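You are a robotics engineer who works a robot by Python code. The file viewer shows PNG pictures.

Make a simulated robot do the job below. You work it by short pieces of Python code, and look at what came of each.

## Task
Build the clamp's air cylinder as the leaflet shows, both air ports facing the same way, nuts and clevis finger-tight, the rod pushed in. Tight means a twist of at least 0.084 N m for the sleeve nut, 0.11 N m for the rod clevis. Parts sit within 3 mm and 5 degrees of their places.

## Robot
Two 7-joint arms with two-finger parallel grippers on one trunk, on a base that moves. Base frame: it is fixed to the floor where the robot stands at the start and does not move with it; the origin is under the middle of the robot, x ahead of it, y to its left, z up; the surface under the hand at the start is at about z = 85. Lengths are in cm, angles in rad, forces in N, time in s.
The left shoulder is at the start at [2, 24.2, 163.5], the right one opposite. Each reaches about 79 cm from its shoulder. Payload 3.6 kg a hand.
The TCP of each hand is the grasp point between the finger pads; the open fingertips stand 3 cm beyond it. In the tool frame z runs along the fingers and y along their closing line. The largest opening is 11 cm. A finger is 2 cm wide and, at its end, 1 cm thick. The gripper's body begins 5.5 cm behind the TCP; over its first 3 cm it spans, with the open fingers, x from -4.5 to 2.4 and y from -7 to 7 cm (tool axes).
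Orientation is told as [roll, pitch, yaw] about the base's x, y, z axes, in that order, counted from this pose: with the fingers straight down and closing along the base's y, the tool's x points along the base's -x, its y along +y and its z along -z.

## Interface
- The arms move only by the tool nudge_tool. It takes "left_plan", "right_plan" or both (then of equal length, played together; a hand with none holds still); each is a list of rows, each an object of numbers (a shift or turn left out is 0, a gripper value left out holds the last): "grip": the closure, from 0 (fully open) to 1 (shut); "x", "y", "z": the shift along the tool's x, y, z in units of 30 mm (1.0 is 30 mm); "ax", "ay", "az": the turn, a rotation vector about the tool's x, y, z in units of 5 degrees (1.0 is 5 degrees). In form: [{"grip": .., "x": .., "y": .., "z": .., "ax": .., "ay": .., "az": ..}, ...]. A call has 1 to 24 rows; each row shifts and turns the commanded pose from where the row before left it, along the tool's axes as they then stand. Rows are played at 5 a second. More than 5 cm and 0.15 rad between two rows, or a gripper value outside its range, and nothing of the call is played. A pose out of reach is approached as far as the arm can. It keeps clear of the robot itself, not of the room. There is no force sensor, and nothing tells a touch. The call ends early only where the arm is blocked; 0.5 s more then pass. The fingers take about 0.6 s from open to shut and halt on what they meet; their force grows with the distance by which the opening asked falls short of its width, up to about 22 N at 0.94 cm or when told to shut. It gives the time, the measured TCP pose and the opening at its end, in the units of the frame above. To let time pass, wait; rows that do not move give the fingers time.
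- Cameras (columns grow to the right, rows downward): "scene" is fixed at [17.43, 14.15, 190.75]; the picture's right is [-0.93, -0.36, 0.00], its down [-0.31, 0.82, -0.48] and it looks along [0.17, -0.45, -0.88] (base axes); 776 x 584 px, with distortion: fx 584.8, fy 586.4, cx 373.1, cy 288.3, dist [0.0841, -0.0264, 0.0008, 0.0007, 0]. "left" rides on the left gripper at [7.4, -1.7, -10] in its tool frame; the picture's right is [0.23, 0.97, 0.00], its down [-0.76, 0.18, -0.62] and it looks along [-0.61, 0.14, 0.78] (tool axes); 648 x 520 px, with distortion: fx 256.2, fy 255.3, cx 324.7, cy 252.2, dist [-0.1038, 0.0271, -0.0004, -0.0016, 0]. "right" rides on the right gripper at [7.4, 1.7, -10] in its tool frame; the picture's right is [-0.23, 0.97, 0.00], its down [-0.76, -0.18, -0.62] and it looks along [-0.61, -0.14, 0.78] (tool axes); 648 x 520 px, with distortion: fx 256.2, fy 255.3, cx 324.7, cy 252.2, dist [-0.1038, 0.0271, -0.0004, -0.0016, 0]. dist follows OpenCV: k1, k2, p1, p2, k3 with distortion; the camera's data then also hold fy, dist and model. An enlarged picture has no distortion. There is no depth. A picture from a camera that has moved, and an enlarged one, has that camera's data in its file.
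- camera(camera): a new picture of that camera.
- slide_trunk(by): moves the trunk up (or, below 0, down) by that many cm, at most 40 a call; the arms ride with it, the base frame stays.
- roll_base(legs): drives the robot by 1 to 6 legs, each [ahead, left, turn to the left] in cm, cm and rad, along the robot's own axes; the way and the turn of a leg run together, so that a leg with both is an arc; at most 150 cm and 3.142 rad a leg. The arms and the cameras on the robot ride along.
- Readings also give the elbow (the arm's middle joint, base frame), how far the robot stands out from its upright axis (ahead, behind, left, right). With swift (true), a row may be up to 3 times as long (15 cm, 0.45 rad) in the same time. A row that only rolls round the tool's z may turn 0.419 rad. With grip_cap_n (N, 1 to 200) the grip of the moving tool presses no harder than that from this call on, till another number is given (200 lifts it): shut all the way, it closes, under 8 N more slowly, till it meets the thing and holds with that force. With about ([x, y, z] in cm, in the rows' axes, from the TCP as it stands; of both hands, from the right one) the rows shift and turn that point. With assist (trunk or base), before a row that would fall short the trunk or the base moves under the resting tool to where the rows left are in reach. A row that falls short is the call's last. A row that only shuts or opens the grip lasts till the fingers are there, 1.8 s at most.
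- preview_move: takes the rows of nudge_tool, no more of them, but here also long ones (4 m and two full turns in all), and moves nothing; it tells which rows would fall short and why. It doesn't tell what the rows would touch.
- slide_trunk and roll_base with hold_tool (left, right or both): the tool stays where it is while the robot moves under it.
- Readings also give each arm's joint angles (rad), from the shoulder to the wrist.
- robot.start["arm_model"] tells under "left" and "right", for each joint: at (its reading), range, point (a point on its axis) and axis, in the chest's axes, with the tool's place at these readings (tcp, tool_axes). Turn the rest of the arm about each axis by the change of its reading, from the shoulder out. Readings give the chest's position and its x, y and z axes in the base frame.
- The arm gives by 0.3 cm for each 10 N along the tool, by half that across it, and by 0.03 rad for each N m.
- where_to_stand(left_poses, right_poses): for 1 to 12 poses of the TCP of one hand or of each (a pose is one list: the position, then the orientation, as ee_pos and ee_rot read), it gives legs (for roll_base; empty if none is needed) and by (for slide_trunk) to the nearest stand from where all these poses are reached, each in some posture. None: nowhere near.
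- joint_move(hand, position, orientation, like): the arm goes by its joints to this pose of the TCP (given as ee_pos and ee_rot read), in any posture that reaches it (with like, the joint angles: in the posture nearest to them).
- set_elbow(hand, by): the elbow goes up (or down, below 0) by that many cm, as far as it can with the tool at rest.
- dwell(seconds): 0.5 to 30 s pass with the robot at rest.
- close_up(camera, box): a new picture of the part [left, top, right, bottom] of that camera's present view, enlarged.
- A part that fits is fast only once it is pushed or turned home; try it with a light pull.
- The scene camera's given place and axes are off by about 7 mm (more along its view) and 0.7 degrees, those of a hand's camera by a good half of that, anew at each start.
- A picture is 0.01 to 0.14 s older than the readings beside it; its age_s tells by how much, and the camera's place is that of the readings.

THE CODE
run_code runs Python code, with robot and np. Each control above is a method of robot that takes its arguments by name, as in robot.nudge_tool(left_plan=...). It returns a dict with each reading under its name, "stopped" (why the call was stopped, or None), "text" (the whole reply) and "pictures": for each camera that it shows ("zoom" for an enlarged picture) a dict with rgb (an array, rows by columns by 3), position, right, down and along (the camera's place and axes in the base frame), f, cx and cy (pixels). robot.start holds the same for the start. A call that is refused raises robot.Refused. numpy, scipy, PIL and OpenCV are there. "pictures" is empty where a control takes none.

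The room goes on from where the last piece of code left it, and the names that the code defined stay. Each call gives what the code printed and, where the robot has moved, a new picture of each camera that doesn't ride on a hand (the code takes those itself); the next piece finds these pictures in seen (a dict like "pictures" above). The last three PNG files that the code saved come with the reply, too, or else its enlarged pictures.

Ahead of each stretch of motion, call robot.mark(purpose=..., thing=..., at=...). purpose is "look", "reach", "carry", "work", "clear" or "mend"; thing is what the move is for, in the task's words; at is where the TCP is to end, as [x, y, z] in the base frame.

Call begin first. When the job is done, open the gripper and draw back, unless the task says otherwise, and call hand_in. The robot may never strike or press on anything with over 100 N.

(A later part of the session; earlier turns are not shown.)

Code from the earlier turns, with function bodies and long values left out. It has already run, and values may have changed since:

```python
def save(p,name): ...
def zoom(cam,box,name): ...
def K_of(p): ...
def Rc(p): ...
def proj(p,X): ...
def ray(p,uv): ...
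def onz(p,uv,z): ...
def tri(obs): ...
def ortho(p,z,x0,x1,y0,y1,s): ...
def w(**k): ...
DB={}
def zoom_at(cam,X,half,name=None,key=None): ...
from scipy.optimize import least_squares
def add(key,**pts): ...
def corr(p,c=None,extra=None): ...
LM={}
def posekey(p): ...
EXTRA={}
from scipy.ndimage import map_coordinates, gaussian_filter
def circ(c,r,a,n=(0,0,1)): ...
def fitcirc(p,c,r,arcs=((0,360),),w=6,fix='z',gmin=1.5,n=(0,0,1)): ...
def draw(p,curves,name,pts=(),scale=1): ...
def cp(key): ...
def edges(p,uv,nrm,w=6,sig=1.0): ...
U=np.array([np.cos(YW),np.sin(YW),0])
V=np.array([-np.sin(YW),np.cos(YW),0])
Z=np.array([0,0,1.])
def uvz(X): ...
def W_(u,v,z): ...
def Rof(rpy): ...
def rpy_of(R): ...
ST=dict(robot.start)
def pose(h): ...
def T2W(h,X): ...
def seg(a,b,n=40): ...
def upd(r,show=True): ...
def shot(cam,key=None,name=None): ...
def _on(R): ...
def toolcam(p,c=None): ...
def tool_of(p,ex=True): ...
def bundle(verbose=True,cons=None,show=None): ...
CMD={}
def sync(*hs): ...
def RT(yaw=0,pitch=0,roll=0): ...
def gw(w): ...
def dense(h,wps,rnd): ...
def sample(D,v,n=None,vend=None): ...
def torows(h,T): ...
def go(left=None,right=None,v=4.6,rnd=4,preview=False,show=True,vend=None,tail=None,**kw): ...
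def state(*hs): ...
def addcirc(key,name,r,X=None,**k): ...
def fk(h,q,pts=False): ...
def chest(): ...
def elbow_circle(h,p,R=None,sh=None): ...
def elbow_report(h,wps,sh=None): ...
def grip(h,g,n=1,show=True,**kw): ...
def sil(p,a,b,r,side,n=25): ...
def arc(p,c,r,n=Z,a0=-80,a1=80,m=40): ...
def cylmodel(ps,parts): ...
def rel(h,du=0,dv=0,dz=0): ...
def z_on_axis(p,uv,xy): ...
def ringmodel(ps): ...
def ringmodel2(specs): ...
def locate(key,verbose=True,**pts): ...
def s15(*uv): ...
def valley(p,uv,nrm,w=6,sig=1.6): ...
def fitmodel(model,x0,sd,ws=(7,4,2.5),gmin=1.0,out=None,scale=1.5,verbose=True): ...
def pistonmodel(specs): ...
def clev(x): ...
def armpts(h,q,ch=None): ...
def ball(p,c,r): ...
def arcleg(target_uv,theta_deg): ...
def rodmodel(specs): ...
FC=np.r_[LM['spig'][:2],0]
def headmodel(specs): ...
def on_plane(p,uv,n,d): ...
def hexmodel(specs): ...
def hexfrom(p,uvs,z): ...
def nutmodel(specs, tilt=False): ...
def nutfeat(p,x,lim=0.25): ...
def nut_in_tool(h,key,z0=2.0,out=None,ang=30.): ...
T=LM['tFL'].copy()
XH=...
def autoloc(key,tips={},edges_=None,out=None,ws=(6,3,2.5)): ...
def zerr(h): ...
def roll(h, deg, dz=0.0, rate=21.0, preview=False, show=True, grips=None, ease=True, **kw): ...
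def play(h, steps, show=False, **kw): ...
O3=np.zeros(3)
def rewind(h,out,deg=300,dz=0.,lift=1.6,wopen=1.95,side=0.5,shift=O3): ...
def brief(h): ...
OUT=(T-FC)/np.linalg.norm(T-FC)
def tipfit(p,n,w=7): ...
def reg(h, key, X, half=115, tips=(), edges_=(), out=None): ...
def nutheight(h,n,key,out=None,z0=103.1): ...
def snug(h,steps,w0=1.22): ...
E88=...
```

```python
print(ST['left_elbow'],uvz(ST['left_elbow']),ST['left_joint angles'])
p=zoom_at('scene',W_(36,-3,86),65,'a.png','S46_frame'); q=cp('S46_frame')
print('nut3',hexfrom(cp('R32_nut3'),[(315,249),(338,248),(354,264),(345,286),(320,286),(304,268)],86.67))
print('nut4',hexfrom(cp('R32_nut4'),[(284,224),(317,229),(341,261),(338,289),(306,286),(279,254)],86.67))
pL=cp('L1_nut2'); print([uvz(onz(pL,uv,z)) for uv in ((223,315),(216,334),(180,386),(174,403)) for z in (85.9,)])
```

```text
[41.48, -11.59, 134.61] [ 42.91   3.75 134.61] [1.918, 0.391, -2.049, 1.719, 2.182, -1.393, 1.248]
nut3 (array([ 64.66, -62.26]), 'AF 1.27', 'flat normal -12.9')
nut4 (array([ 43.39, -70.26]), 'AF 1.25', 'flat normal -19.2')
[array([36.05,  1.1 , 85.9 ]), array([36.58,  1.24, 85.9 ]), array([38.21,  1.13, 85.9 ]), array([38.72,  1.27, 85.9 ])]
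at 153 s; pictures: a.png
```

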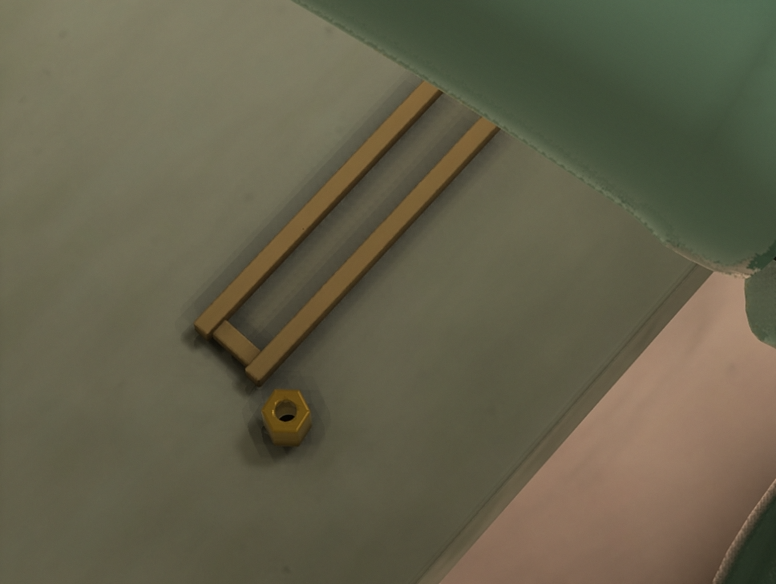

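```python
robot.mark(purpose='clear',thing='sleeve nut 1',at=np.round(T+[0,0,109.5],1).tolist())
play('left',[(OUT*0.15,0,gw(1.75)),(O3,0,None),(O3,0,None)])
N2=W_(34.62,1.48,86.67); N3=W_(64.6,-62.3,86.67); N4=W_(43.35,-70.28,86.67)
robot.mark(purpose='reach',thing='sleeve nuts 2 (left hand) and 3 (right hand)',at=np.round(np.r_[N2[:2],88.7],1).tolist())
wl=[(rel('left',0,0,1.6),None),(rel('left',0.6,1.2,4.5),None),(W_(44,-5,104),RT(-21.3),gw(2.5)),(np.r_[N2[:2],96.]-0.2*U-0.15*V,RT(-21.3)),(np.r_[N2[:2],92.]-0.2*U-0.15*V,RT(-21.3))]
wr=[(W_(58,-58,108),RT(70),gw(2.5)),(np.r_[N3[:2],99.],RT(137)),(np.r_[N3[:2],92.2],RT(137))]
elbow_report('left',wl); elbow_report('right',wr)
go(left=wl,right=wr,preview=True,rnd=1)
```

```text
[ 54.26 -20.75 106.35] dist 43.4 r 20.9 centre [ 35.56 -13.74 126.49] max v 5.9 min z 105.6
[ 54.86 -19.55 109.25] dist 43.4 r 20.9 centre [ 35.87 -13.09 128.06] max v 6.7 min z 107.2
[ 44.  -5. 104.] dist 30.7 r 25.9 centre [ 31.19  -5.24 125.04] max v 20.6 min z 99.5
[34.42  1.33 96.  ] dist 25.3 r 27.2 centre [ 26.41  -1.34 119.96] max v 24.9 min z 96.5
[34.42  1.33 92.  ] dist 27.5 r 26.7 centre [ 26.05  -1.46 117.81] max v 24.4 min z 96.7
[ 58. -58. 108.] dist 44.9 r 20.1 centre [ 37.27 -56.11 127.4 ] max v -36.1 min z 107.3
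[ 64.6 -62.3  99. ] dist 52.9 r 14.5 centre [ 40.29 -58.33 122.67] max v -44.0 min z 108.5
[ 64.6 -62.3  92.2] dist 54.6 r 12.8 centre [ 40.21 -58.31 119.12] max v -45.6 min z 106.9
21 rows; every row is in reach
at 153 s; pictures: scene
```

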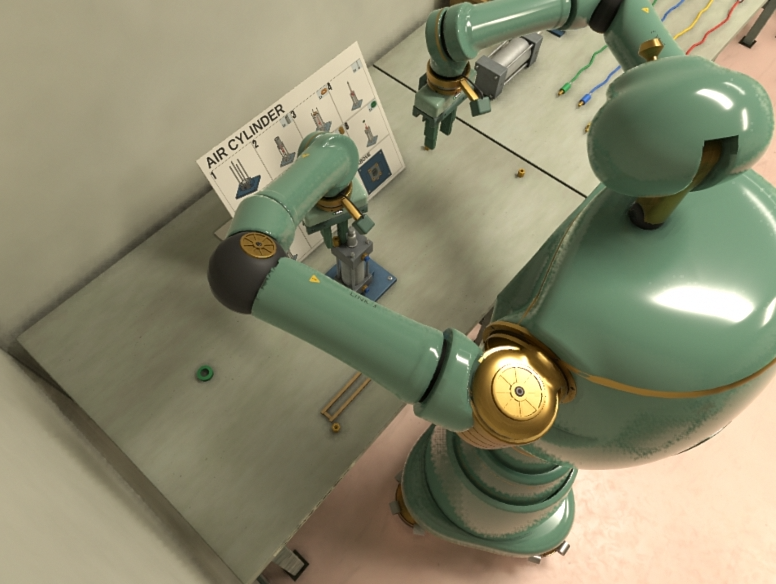

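```python
go(left=wl,right=wr,rnd=1); print(ST['stands out'])
def look_nut(h,N,ang,key,out):
    p=zoom_at(h,N,60,None,key); q=cp(key)
    # find the brass blob's hole near the prediction
    x0=[*uvz(N),ang,1.293,1.58,0.334]; fs=nutfeat(q,x0); best=None
    cur=[it[1] for it in nutmodel([(q,fs)])(x0)]
    im=gaussian_filter(p['rgb'].astype(float),(1.2,1.2,0)); gy,gx=np.gradient(im,axis=(0,1)); UV=[proj(q,X_) for X_ in cur]; NR=[]
    for uv in UV:
        tg=np.gradient(uv,axis=0); tg/=np.linalg.norm(tg,axis=1)[:,None]; NR.append(np.c_[tg[:,1],-tg[:,0]])
    uv=np.concatenate(UV); nr=np.concatenate(NR); H,W=im.shape[:2]; best=(-1,0,0)
    for dx in range(-36,37):
        for dy in range(-36,37):
            u=np.clip(np.round(uv[:,0]+dx).astype(int),0,W-1); v=np.clip(np.round(uv[:,1]+dy).astype(int),0,H-1)
            s=np.minimum(np.linalg.norm(gx[v,u]*nr[:,:1]+gy[v,u]*nr[:,1:],axis=1),6).mean()
            if s>best[0]: best=(s,dx,dy)
    c=onz(q,proj(q,N)[0]+best[1:],N[2]); x0[:2]=uvz(c)[:2]
    x=fitmodel(nutmodel([(q,fs)]),x0,[1,1,.02,10,.01,.02,.01],ws=(4,3,2.5),out=[out],scale=1); t,R=tool_of(DB[key]); d=uvz(W_(*x[:3])-t)
    print(h,np.round(x,3),'tcp',uvz(t),'nut-tcp',d); return x,d
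xl,dl=look_nut('left',N2,8.7,'L47_nut','a.png'); xr,dr=look_nut('right',N3,-12.9,'R47_nut','b.png')
zoom_at('scene',FC+[0,0,100],65,'c.png','S47_fix');
```

```text
left uvz [34.84  1.55 92.23] rpy [  0.1   0.1 -21.3] err [0.42 0.22 0.23] [ 0.16  0.01 -0.04] w 2.54 elbow [ 23.5   24.08 125.31] q [ 1.57  1.34 -2.22  2.39  1.36 -1.32  1.2 ]
right uvz [ 64.51 -62.28  92.32] rpy [  0.2  -0.3 136.9] err [-0.09  0.02  0.12] [ 0.23  0.31 -0.09] w 2.55 elbow [ 36.63 -68.68 112.53] q [ 1.    0.56 -0.84  1.08  1.57 -1.94 -1.45]
t 157.9 chest [ 11.58 -29.79 127.92]
[62.5, 31.7, 61.0, 46.2]
fit ['28/30:0.1', '10/10:0.1', '10/10:0.2', '10/10:0.3', '10/10:-0.4']
left [34.616  1.476 86.671 10.233  1.294  1.58   0.336] tcp [34.82  1.42 92.18] nut-tcp [-0.2   0.05 -5.51]
fit ['30/30:0.1', '10/10:0.1', '10/10:0.0', '8/10:-0.0', '10/10:0.2']
right [ 64.648 -62.277  86.671 -12.562   1.308   1.581   0.336] tcp [ 64.62 -62.23  92.43] nut-tcp [ 0.03 -0.04 -5.76]
at 158 s; pictures: scene, a.png, b.png, c.png
```

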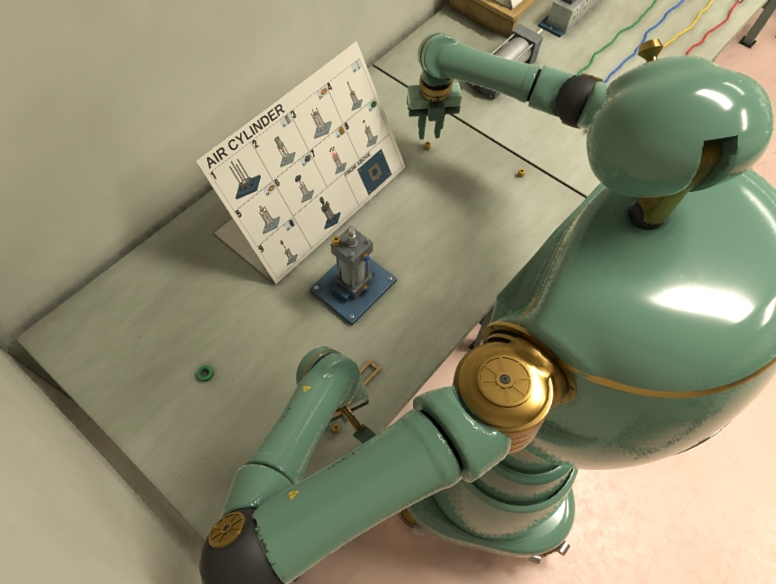

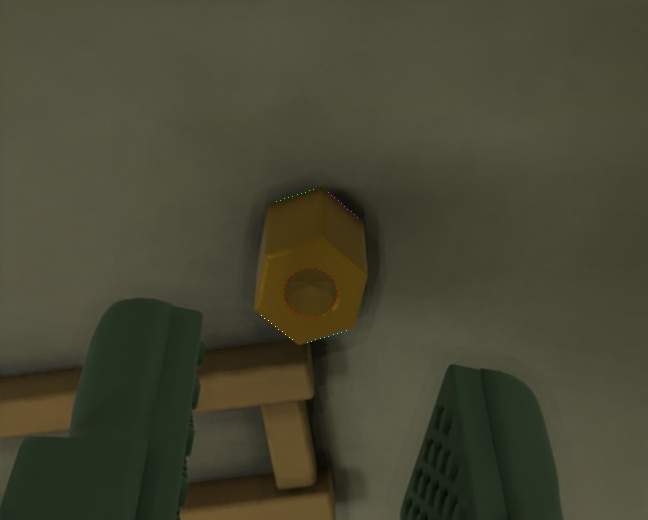

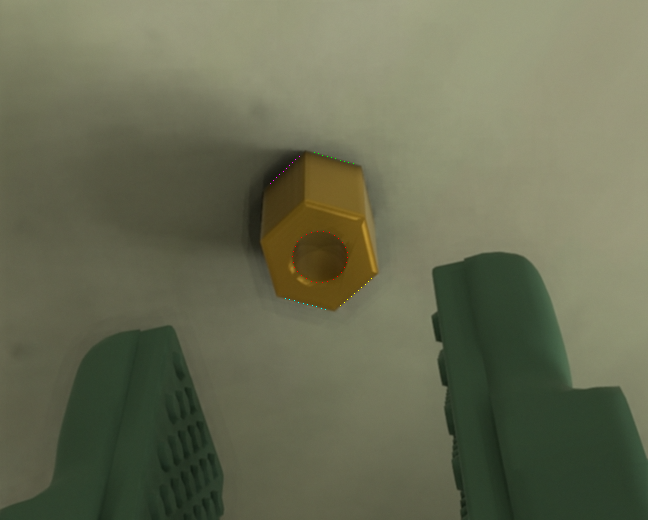

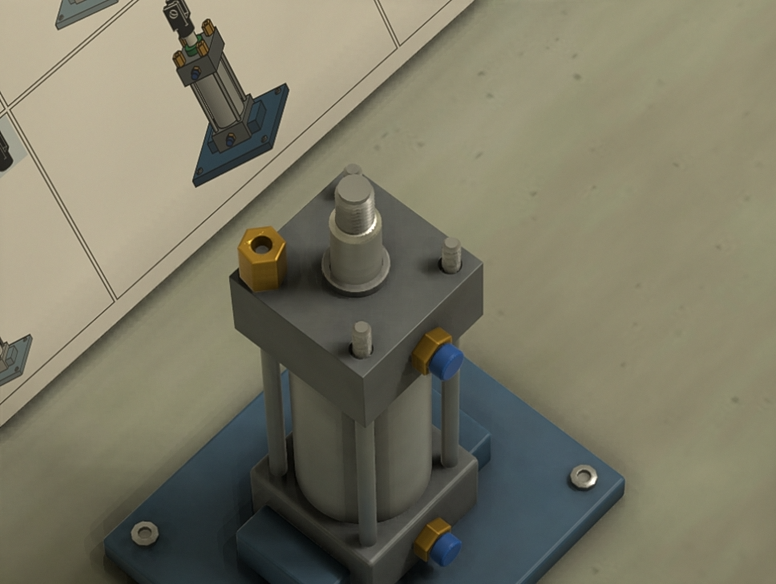

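```python
go(left=[(rel('left',-0.2,0.05,-3.47),RT(-19.8),gw(2.1))],right=[(rel('right',0.04,-0.05,-3.67),RT(137.4),gw(2.1))],v=1.2,tail={'left':[1.0],'right':[1.0]})
def nut_in_tool(h,key,z0=2.05,out=None,ang=30.):
    p=zoom_at(h,T2W(h,[0,0,z0+.5])[0],56,None,key); q=toolcam(p)
    F=np.array([U,V,Z]).T@np.diag([-1.,1,-1])
    q=dict(q,position=F@q['position'],right=F@q['right'],down=F@q['down'],along=F@q['along'])
    x0=[0,0,-z0,ang,1.297,1.58,0.335]; fs=nutfeat(q,x0,0.4)
    x=fitmodel(nutmodel([(q,fs)]),x0,[.5,.05,.3,10,.001,.002,.001],ws=(9,4,2.5),out=[out],verbose=False,scale=1)
    print(h,'nut in tool: x %.3f y %.3f top z %.3f ang %.1f'%(-x[0],x[1],-x[2],x[3]-30)); return np.array([-x[0],x[1],-x[2]])
NT={'left':nut_in_tool('left','L48_n',out='a.png'),'right':nut_in_tool('right','R48_n',out='b.png')}
```

```text
left uvz [34.65  1.43 88.81] rpy [ -0.2  -0.1 -20. ] err [0.43 0.05 0.28] [-0.21  0.02 -0.22] w 1.24 elbow [ 24.55  23.46 123.71] q [ 1.47  1.28 -2.22  2.3   1.24 -1.21  1.23]
right uvz [ 64.7  -62.22  88.63] rpy [1.000e-01 1.000e-01 1.373e+02] err [0.06 0.13 0.1 ] [-0.08  0.03 -0.09] w 1.25 elbow [ 36.43 -67.57 111.35] q [ 0.96  0.51 -0.84  0.98  1.48 -1.82 -1.56]
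t 160.7 chest [ 11.58 -29.8  127.91]
left nut in tool: x 0.107 y -0.027 top z 1.894 ang -0.1
right nut in tool: x 0.048 y 0.012 top z 1.905 ang 0.2
at 161 s; pictures: scene, a.png, b.png
```

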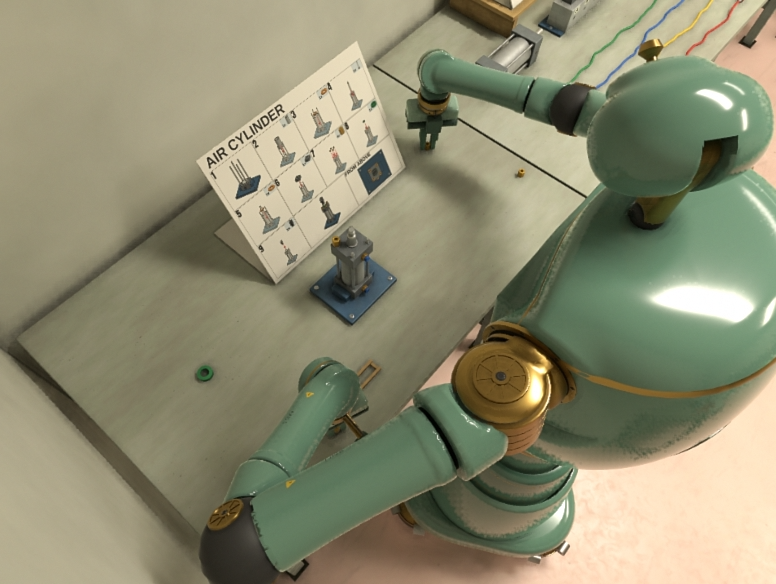

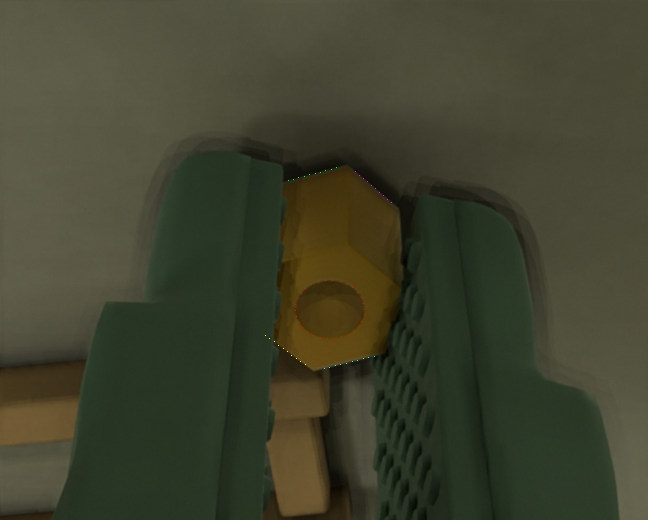

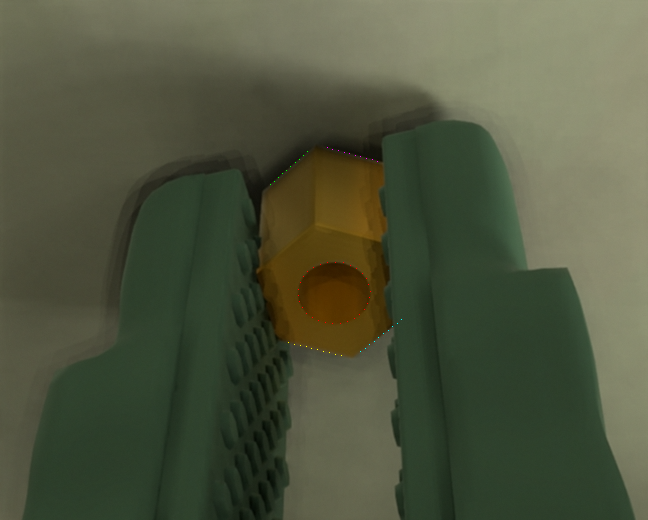

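```python
NT={'left':np.array([0.02,-0.02,2.04]),'right':np.array([0.0,0.01,2.0])}
T=LM['tNR'].copy(); T[2]=0; OUT=(T-FC)/np.linalg.norm(T-FC)
robot.mark(purpose='carry',thing='sleeve nut 2',at=np.round(T+[0,0,105.4],1).tolist())
off=-0.25*U-0.12*V
wl=[(rel('left',0.5,-0.3,5),None),(W_(43,-16,107),RT(25)),(T+W_(-2.5,-0.3,108.3)+off,RT(40)),(T+W_(0,0,107.6)+off,RT(40)),(T+W_(0,0,106.35)+off,RT(40))]
elbow_report('left',wl[:2]); go(left=wl,v=4.0,rnd=1.5,preview=True)
go(left=wl,v=4.0,rnd=1.5,vend=4)
zoom_at('left',T+[0,0,103],95,'a.png','L49_nut'); zoom_at('scene',T+[0,0,102],65,'b.png','S49_fix');
```

```text
[34.72  1.08 93.53] dist 26.8 r 26.9 centre [ 26.34  -1.59 118.62] max v 24.5 min z 96.5
[ 43. -16. 107.] dist 31.1 r 25.8 centre [ 30.55 -11.58 126.75] max v 12.7 min z 101.0
13 rows; every row is in reach
left uvz [ 50.39 -24.73 106.48] rpy [ 0.   0.  39.9] err [0.28 0.15 0.13] [ 0.    0.   -0.15] w 1.24 elbow [ 43.31   1.73 134.14] q [ 1.89  0.34 -1.93  1.83  2.16 -1.48  2.55]
t 164.0 chest [ 11.58 -29.82 127.92]
at 164 s; pictures: scene, a.png, b.png
```

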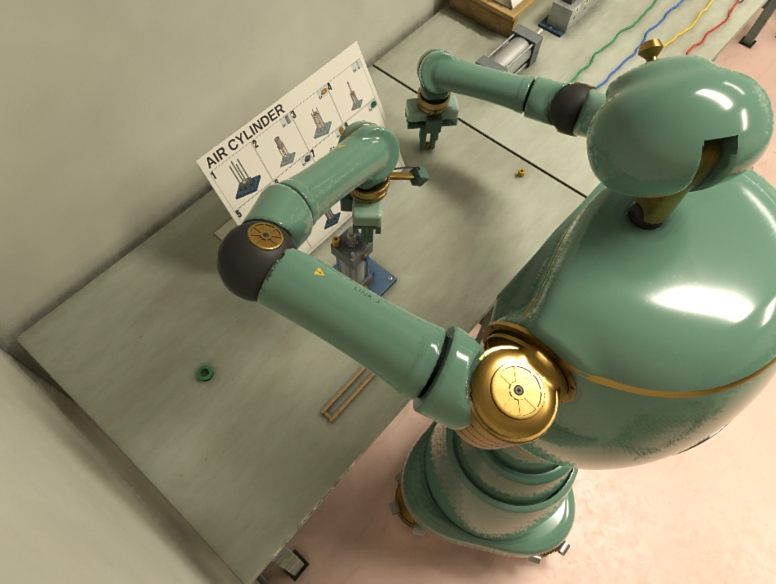

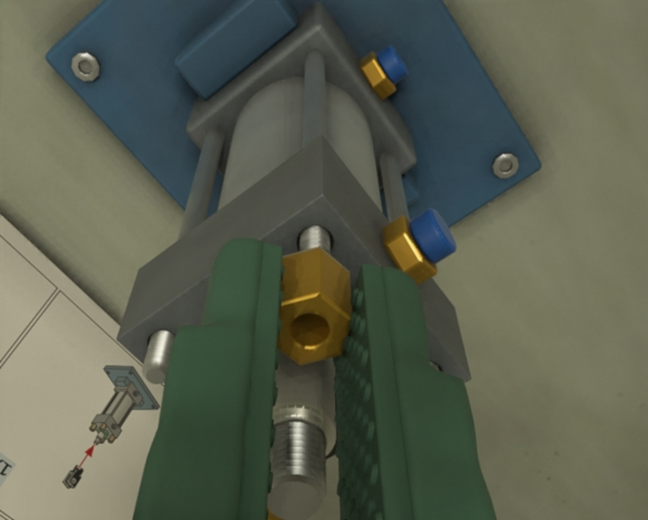

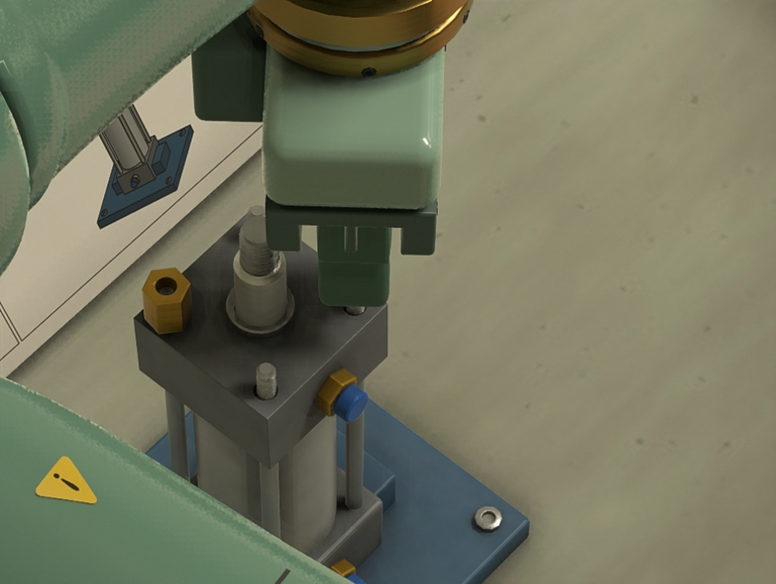

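```python
for n,(i,j) in dict(cNR=(-1,-1),cNL=(-1,1),cFR=(1,-1),cFL=(1,1)).items(): LM[n]=W_(52.42+i*2.776,-22.70+j*2.776,101.24)
def locate(key,verbose=True,**pts):
    p=DB[key]; names=list(pts); uv=np.array([pts[n] for n in names],float); X=np.array([LM[n] for n in names])
    sg=np.r_[[0.0012]*3,[0.1,0.1,0.06]]; w=np.array([2.0 if n[0]=='c' else 0.9 for n in names])[:,None]
    f=lambda e:np.r_[((proj(corr(p,None,e),X)-uv)/w).ravel(),e/sg]
    s=least_squares(f,np.zeros(6),loss='soft_l1',f_scale=2,x_scale=sg); EXTRA[posekey(p)]=s.x
    if verbose: print(key,'extra',np.round(s.x,4),'res',np.round(proj(corr(p,None,s.x),X)-uv,1).tolist())
locate('L49_nut',bFR=(85,66),bNL=(505,165),tFR=(153,375),cNR=(324,207),cFR=(117,339),cNL=(470,380))
t,R=tool_of(DB['L49_nut']); nb=t+R@(NT['left']+[0,0,1.58]); d=uvz(LM['tNR']-nb); print('nut bottom',uvz(nb),'offset',d,'tcp',uvz(t))
assert np.abs(d[:2]).max()<0.2
go(left=[(rel('left',d[0],d[1],-0.15),None),(rel('left',d[0],d[1],d[2]-0.73-0.22),None)],v=0.3,rnd=0.1); brief('left')
zoom_at('left',T+[0,0,103],70,'a.png','L50_nut');
```

```text
L49_nut extra [-0.0002  0.0006 -0.0001 -0.0303  0.0055 -0.0345] res [[-0.1, 0.2], [0.0, 1.1], [1.5, 0.9], [-3.1, -15.4], [-2.5, -2.2], [-0.7, -2.0]]
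nut bottom [ 50.44 -24.77 102.83] offset [-0.08  0.01 -0.36] tcp [ 50.43 -24.74 106.45]
left uvz [ 50.34 -24.71 105.26] rpy [-0.1 -0.1 39.9] err [0.31 0.16 0.22] [-0.07 -0.15 -0.15] w 1.24 elbow [ 43.67   1.74 133.66] q [ 1.87  0.34 -1.94  1.83  2.13 -1.46  2.56]
t 165.4 chest [ 11.56 -29.74 128.06]
tcp [ 50.35 -24.72 105.27] err [0.31 0.15 0.23] yawerr -0.15 w 1.24 j7 2.56 t 165.4
at 165 s; pictures: scene, a.png
```

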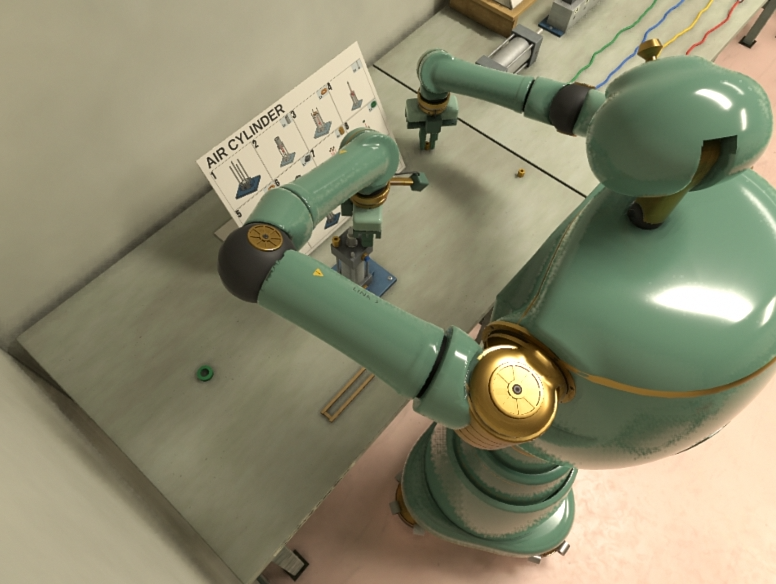

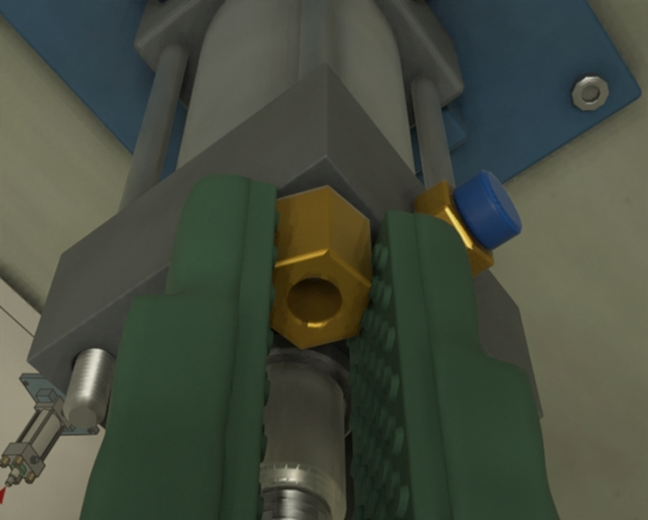

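```python
robot.mark(purpose='work',thing='sleeve nut 2',at=np.round(T+[0,0,104.9],1).tolist())
roll('left',315,preview=True)
play('left',[(-Z*0.12,8,None)]+[(O3,297/14,None)]*14+[(O3,10,None)]); m=brief('left')
zoom_at('left',T2W('left',[0,0,2.5])[0],56,'a.png')
rewind('left',OUT,dz=0.14,shift=W_(0.02,0,0)); brief('left'); roll('left',300,show=False,rate=23); brief('left')
zoom_at('left',T2W('left',[0,0,2.5])[0],56,'b.png');
```

```text
every row is in reach
tcp [ 50.34 -24.68 105.12] err [0.31 0.19 0.2 ] yawerr 0.06 w 1.24 j7 -2.46 t 169.0
tcp [ 50.29 -24.77 105.15] err [0.23 0.09 0.09] yawerr -0.05 w 1.24 j7 2.26 t 174.0
tcp [ 50.32 -24.79 105.04] err [ 0.26  0.08 -0.02] yawerr -0.57 w 1.24 j7 -2.56 t 177.4
at 177 s; pictures: scene, a.png, b.png
```

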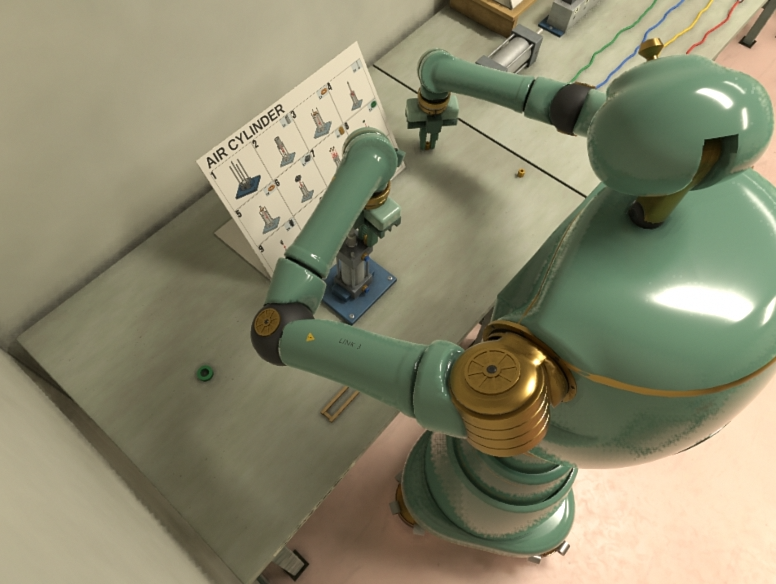

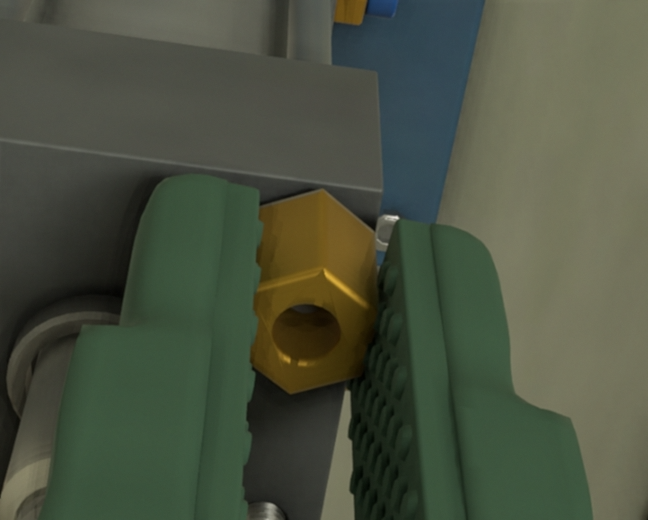

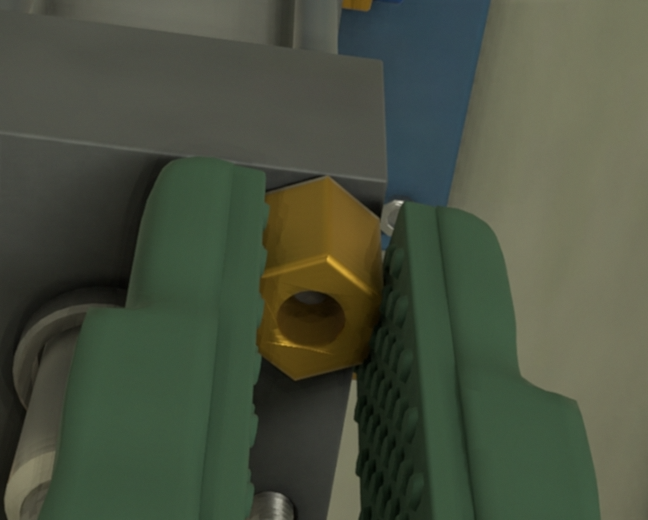

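```python
for i in range(2):
    rewind('left',OUT,dz=-0.09); brief('left'); roll('left',300,show=False,rate=23); brief('left')
    zoom_at('left',T2W('left',[0,0,2.5])[0],56,'ab'[i]+'.png')
    if ST['left_gripper_width']>1.28: break
```

```text
tcp [ 50.35 -24.79 105.05] err [0.3  0.08 0.08] yawerr -0.39 w 1.24 j7 2.20 t 181.7
tcp [ 50.32 -24.75 104.87] err [ 0.27  0.12 -0.1 ] yawerr -0.40 w 1.24 j7 -2.60 t 185.1
tcp [ 50.42 -24.77 104.9 ] err [0.37 0.1  0.02] yawerr -0.27 w 1.24 j7 2.15 t 189.6
tcp [ 50.36 -24.74 104.87] err [ 0.3   0.13 -0.01] yawerr -0.74 w 1.24 j7 -2.66 t 193.2
at 193 s; pictures: scene, a.png, b.png
```

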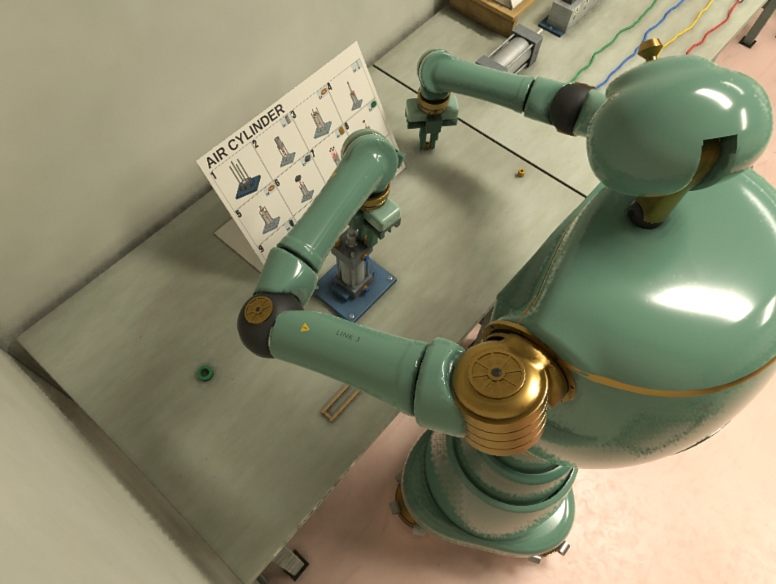

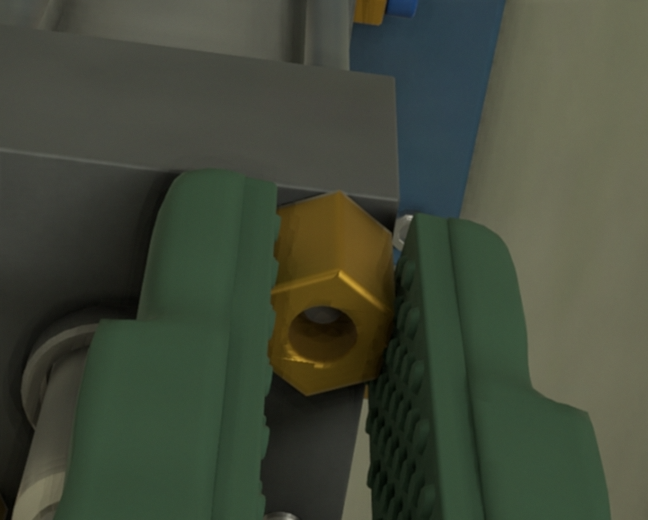

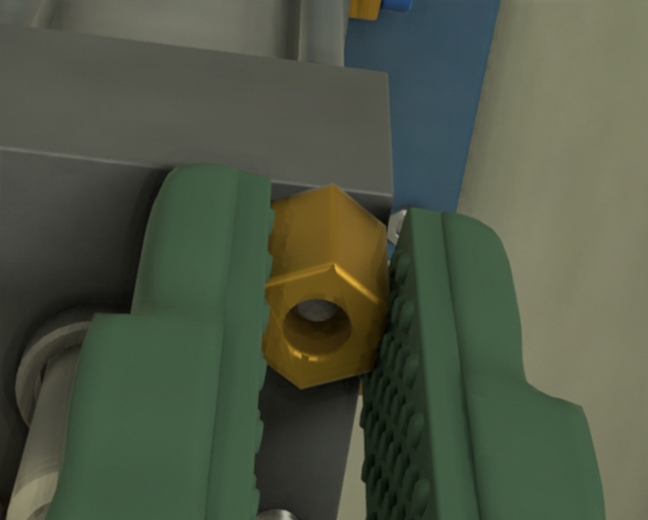

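```python
rewind('left',OUT,dz=-0.03); brief('left')
tot,done=snug('left',[250,50],w0=1.24); print(tot,done)
zoom_at('left',T2W('left',[0,0,2.5])[0],56,'a.png')
if not done:
    rewind('left',OUT,deg=180,dz=-0.04); brief('left')
    tot,done=snug('left',[50,35],w0=1.24); print(tot,done)
    zoom_at('left',T2W('left',[0,0,2.5])[0],56,'b.png')
```

```text
tcp [ 50.32 -24.72 104.83] err [ 0.27  0.15 -0.02] yawerr -0.16 w 1.24 j7 2.09 t 197.7
250: tcp [ 50.36 -24.66 104.77] err [ 0.3   0.21 -0.08] yawerr -0.15 w 1.25 j7 -1.87 t 200.8
300: tcp [ 50.35 -24.54 104.77] err [ 0.29  0.33 -0.08] yawerr -0.23 w 1.44 j7 -2.68 t 201.9
300 True
at 202 s; pictures: scene, a.png
```

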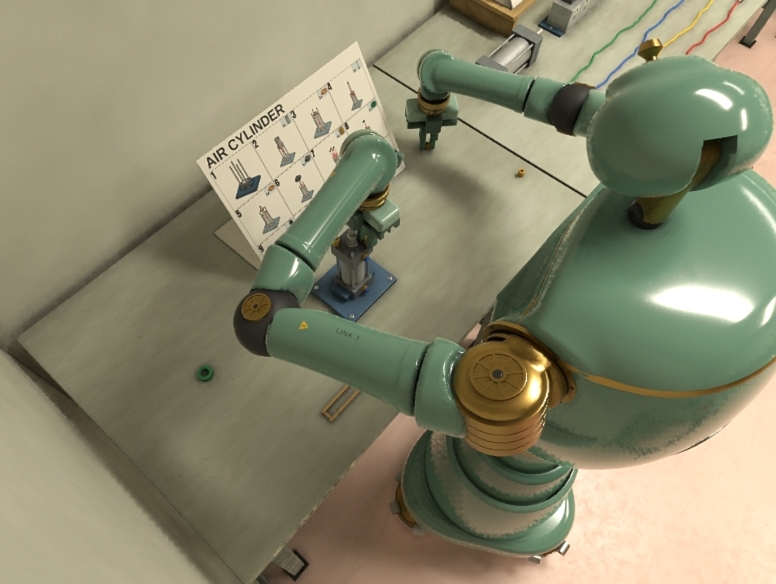

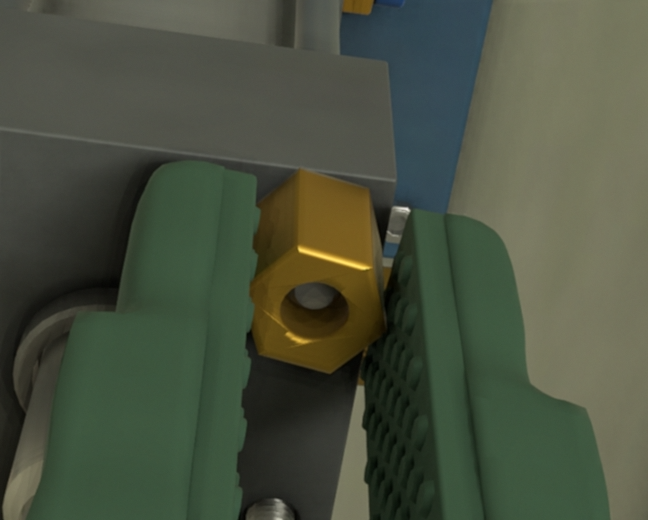

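```python
import inspect
print(state())
```

```text
left uvz [ 50.36 -24.56 104.79] rpy [-0.2  0.2 84.8] err [ 0.31  0.31 -0.06] [-0.25 -0.13 -0.23] w 1.44 elbow [ 42.89   3.19 121.22] q [ 1.4   0.39 -1.41  1.83  2.07 -2.08 -2.68]
right uvz [ 64.75 -62.35  88.54] rpy [ 1.000e-01 -1.000e-01  1.373e+02] err [0.11 0.   0.01] [ 0.03  0.08 -0.09] w 1.25 elbow [ 36.54 -67.64 111.41] q [ 0.96  0.51 -0.84  0.98  1.48 -1.82 -1.56]
t 201.9 chest [ 11.57 -29.84 127.93]
None
at 202 s; pictures: none, as the robot has not moved
```

```python
p=shot('scene','s_now','s_now.png'); p=shot('left','l_now','l_now.png'); p=shot('right','r_now','r_now.png')
print({k:uvz(v) for k,v in LM.items()})
print(T, OUT)
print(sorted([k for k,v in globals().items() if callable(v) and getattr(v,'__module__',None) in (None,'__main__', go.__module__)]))
```

```text
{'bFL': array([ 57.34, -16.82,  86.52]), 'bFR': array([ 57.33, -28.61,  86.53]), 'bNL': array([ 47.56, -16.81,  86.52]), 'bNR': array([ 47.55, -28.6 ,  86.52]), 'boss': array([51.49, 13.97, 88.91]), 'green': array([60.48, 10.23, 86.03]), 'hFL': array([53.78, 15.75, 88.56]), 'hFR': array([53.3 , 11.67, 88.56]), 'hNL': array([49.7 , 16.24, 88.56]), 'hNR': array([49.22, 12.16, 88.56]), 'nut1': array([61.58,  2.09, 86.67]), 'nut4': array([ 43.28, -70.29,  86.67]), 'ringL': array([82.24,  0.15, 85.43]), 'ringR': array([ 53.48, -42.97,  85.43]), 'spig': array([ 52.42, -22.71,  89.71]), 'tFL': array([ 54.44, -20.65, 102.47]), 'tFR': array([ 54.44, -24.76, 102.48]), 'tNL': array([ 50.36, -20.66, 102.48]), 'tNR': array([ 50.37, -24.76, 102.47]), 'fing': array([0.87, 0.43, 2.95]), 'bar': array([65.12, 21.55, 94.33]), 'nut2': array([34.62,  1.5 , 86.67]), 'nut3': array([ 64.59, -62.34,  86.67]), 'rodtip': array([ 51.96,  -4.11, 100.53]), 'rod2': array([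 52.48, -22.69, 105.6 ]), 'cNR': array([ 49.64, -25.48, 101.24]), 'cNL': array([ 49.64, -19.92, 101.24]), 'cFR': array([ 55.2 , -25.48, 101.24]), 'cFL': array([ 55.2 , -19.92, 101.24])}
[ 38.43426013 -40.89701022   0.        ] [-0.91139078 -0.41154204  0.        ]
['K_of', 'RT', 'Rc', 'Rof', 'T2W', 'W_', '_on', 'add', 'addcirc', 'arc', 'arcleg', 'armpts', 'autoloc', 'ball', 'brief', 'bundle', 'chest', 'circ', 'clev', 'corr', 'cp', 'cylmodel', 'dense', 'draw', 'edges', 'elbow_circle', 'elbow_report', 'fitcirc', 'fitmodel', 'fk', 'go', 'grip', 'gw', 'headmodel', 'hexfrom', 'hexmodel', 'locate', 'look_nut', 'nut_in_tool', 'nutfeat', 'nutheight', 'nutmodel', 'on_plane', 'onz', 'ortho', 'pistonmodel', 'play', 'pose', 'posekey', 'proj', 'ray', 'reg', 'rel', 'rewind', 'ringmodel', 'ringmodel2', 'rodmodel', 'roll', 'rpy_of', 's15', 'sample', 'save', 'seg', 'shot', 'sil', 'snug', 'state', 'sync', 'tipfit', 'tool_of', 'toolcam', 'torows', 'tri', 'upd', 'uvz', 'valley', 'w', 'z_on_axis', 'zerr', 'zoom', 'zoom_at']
at 202 s; pictures: s_now.png, l_now.png, r_now.png
```

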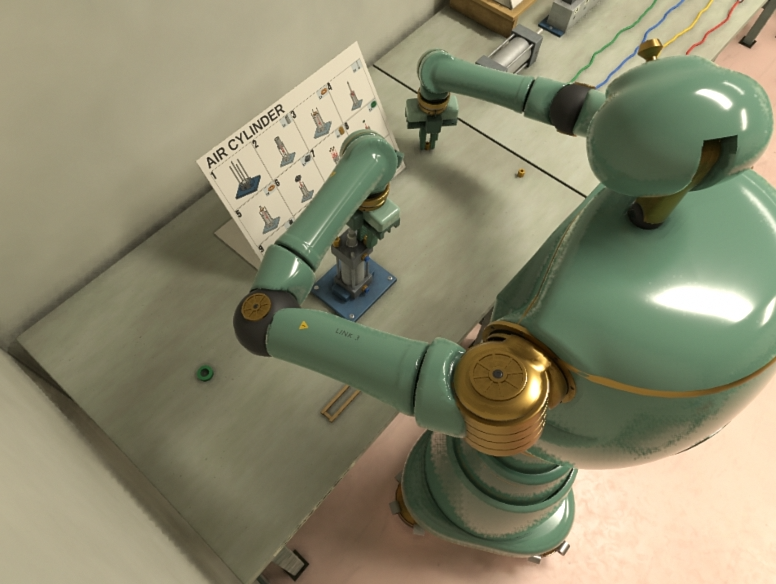

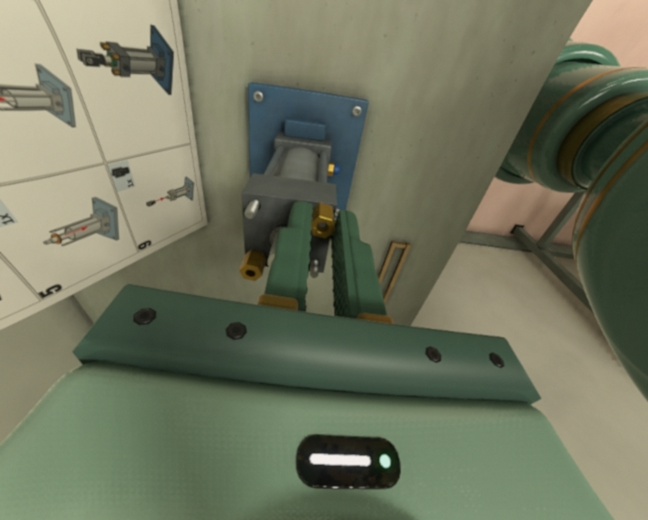

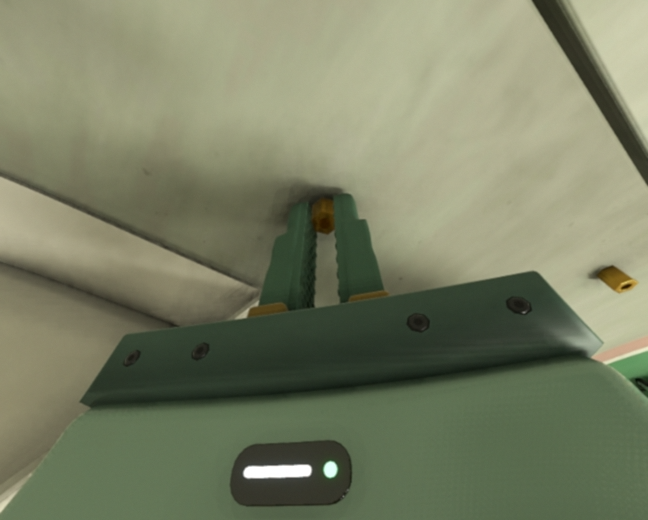

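```python
z=zoom('scene',[300,365,390,433],'z1.png')
z=zoom('scene',[190,40,420,270],'z2.png')
print(uvz(onz(cp('s_now'),(340,402),85.1)))
```

```text
z1.png (584, 776, 3) {'position': array([ 17.43,  14.15, 190.75]), 'right': array([-0.9346, -0.3556,  0.    ]), 'down': array([-0.3113,  0.8182, -0.4833]), 'along': array([ 0.1719, -0.4517, -0.8754]), 'f': 5054.8, 'cx': 630.1, 'cy': -657.8, 'age_s': 0.039}
z2.png (584, 776, 3) {'position': array([ 17.43,  14.15, 190.75]), 'right': array([-0.9346, -0.3556,  0.    ]), 'down': array([-0.3113,  0.8182, -0.4833]), 'along': array([ 0.1719, -0.4517, -0.8754]), 'f': 1508.9, 'cx': 561.9, 'cy': 630.4, 'age_s': 0.039}
[37.56 -2.66 85.1 ]
at 202 s; pictures: z1.png, z2.png
```

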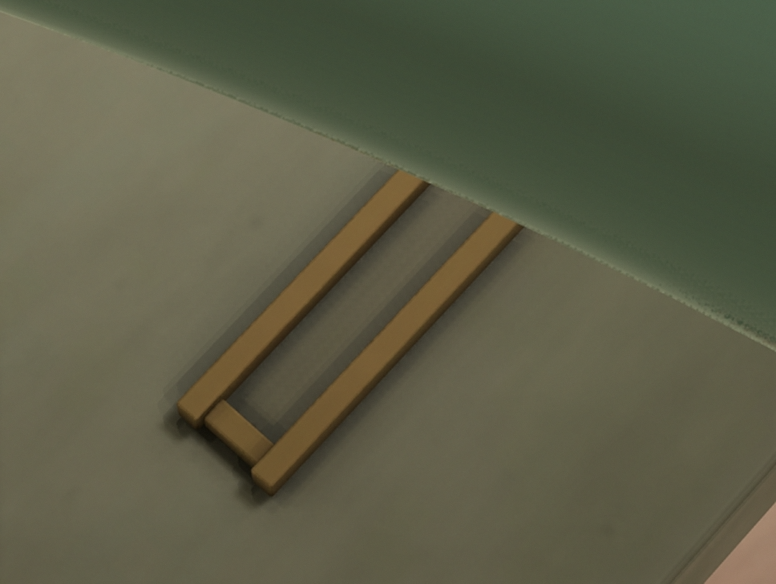

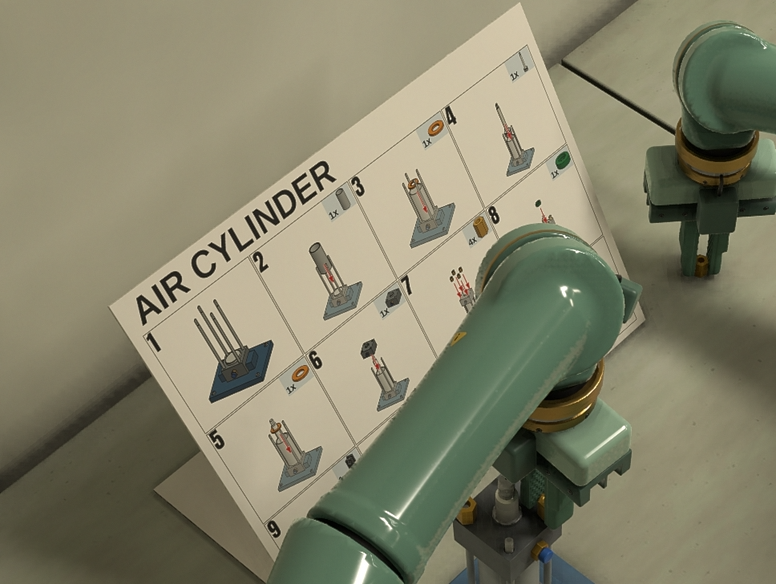

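```python
G=LM['green']; TFR=LM['tFR']
Lw=[(rel('left',0,0.1,6),None,None),(W_(52.5,-13,110),RT(-245),gw(3)),(W_(59,5,101),RT(-200),gw(4.6)),(W_(60.3,10.15,94),RT(-180),gw(4.6))]
Rw=[(rel('right',-0.3,0,4),None,None),(W_(60,-57,100),RT(170),None),(W_(55.5,-42,109),RT(222),None),(W_(54.44,-26,110),RT(268),None),(W_(54.44,-24.81,106.4),RT(272),None)]
elbow_report('left',[(w[0],w[1] if w[1] is not None else CMD['left'][1]) for w in Lw])
go(left=Lw,right=Rw,preview=True)
```

```text
[ 50.06 -24.77 110.85] dist 41.1 r 22.0 centre [ 33.44 -16.03 128.91] max v 3.5 min z 106.9
[ 52.5 -13.  110. ] dist 39.5 r 22.7 centre [ 34.91  -9.66 128.46] max v 12.7 min z 105.7
[ 59.   5. 101.] dist 47.2 r 18.8 centre [3.7830e+01 2.0000e-02 1.2365e+02] max v 18.3 min z 105.1
[60.3  10.15 94.  ] dist 51.4 r 15.8 centre [ 38.29   2.69 119.99] max v 17.7 min z 104.9
20 rows; every row is in reach
at 202 s; pictures: scene
```

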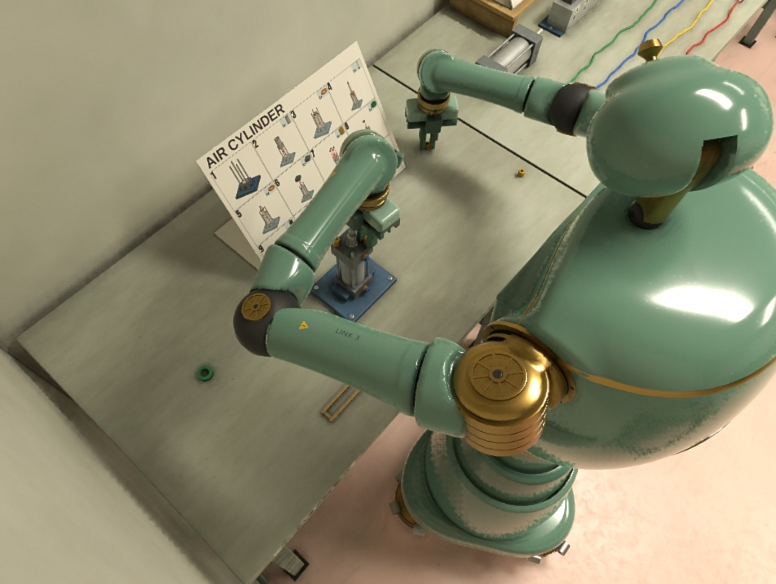

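```python
robot.mark(purpose='clear',thing='sleeve nut',at=list(map(float,rel('left',0,0,6))))
grip('left',gw(1.95),show=False)
robot.mark(purpose='carry',thing='sleeve nut',at=list(map(float,Rw[-1][0])))
go(left=Lw,right=Rw,rnd=3,vend=3.5)
p=zoom_at('right',TFR,115,'a.png','r_fr0')
p=zoom_at('left',G,70,'b.png','l_g0')
```

```text
left uvz [60.64 10.37 94.05] rpy [-1.000e-01 -1.000e-01  1.795e+02] err [0.34 0.22 0.05] [ 0.15  0.07 -0.46] w 4.61 elbow [ 33.37  17.52 119.84] q [ 1.23  0.93 -1.38  1.28  1.86 -1.63 -2.3 ]
right uvz [ 54.47 -24.7  106.33] rpy [ -0.1   0.1 -88. ] err [ 0.03  0.11 -0.07] [ 0.15  0.07 -0.03] w 1.25 elbow [ 42.43 -49.61 116.89] q [ 1.25 -0.06 -1.1   1.35  2.01 -2.48 -2.57]
t 207.2 chest [ 11.6  -29.75 127.91]
at 207 s; pictures: scene, a.png, b.png
```

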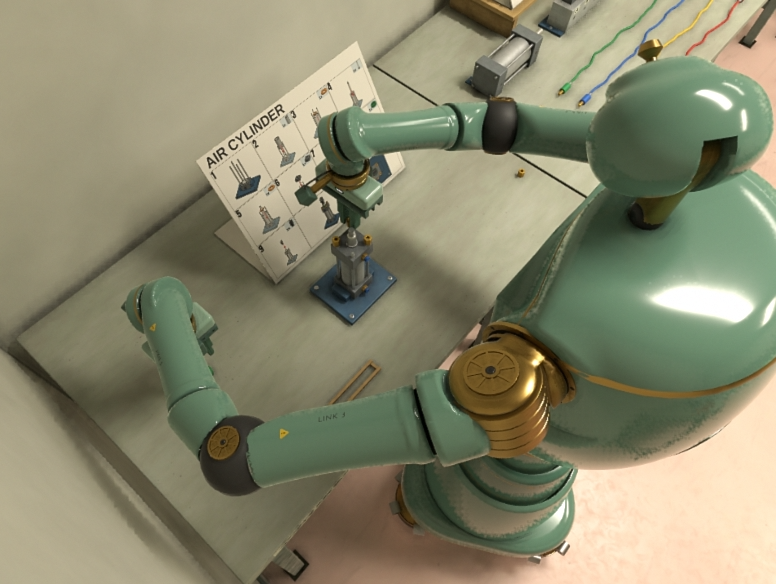

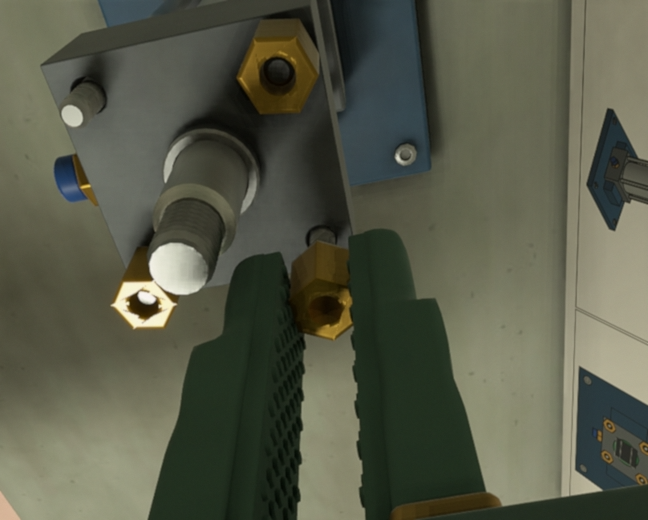

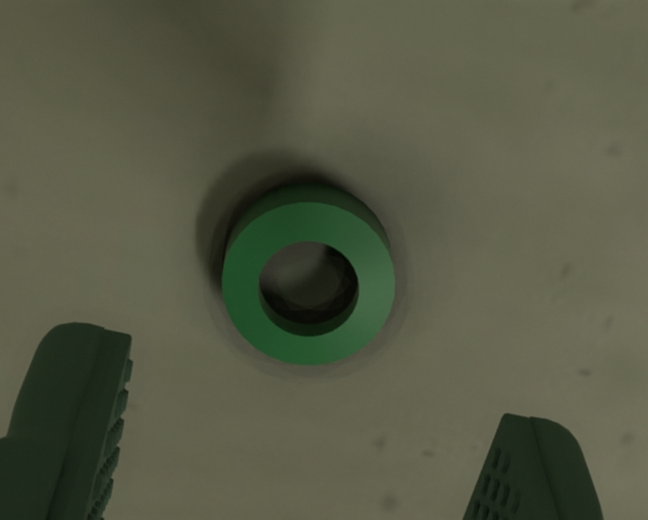

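```python
print(XH)
q=cp('r_fr0')
for n in ['tNL','cNL','tFL','tNR','tFR','bFR']: print(n,np.round(proj(q,LM[n])[0],1))
nt=nut_in_tool('right','r_n3t',out='c.png')
q=cp('l_g0')
c,r,e,k=fitcirc(q,G,1.45,w=14); print(uvz(c),r,e,k)
c2,r2,e,k=fitcirc(q,c,0.85,w=6); print(uvz(c2),r2,e,k)
print(uvz(tool_of(DB['l_g0'])[0]))
```

```text
[ 5.24378840e+01 -2.26706599e+01  1.01240000e+02  0.00000000e+00
  0.00000000e+00  1.00000000e-01  2.77600000e+00  2.04088636e+00
  2.98053566e+00]
tNL [ 70.9 112.1]
cNL [39.8 63.3]
tFL [278.   66.9]
tNR [146.9 294.5]
tFR [322.4 263.1]
bFR [406.3 153.4]
right nut in tool: x -0.010 y -0.003 top z 1.986 ang -1.0
[60.46 10.32 86.03] 1.4466786978498667 0.11971010756973205 117
[60.41 10.31 86.03] 0.8475574014473285 0.09941734666921426 117
[60.67 10.36 94.1 ]
at 207 s; pictures: c.png
```

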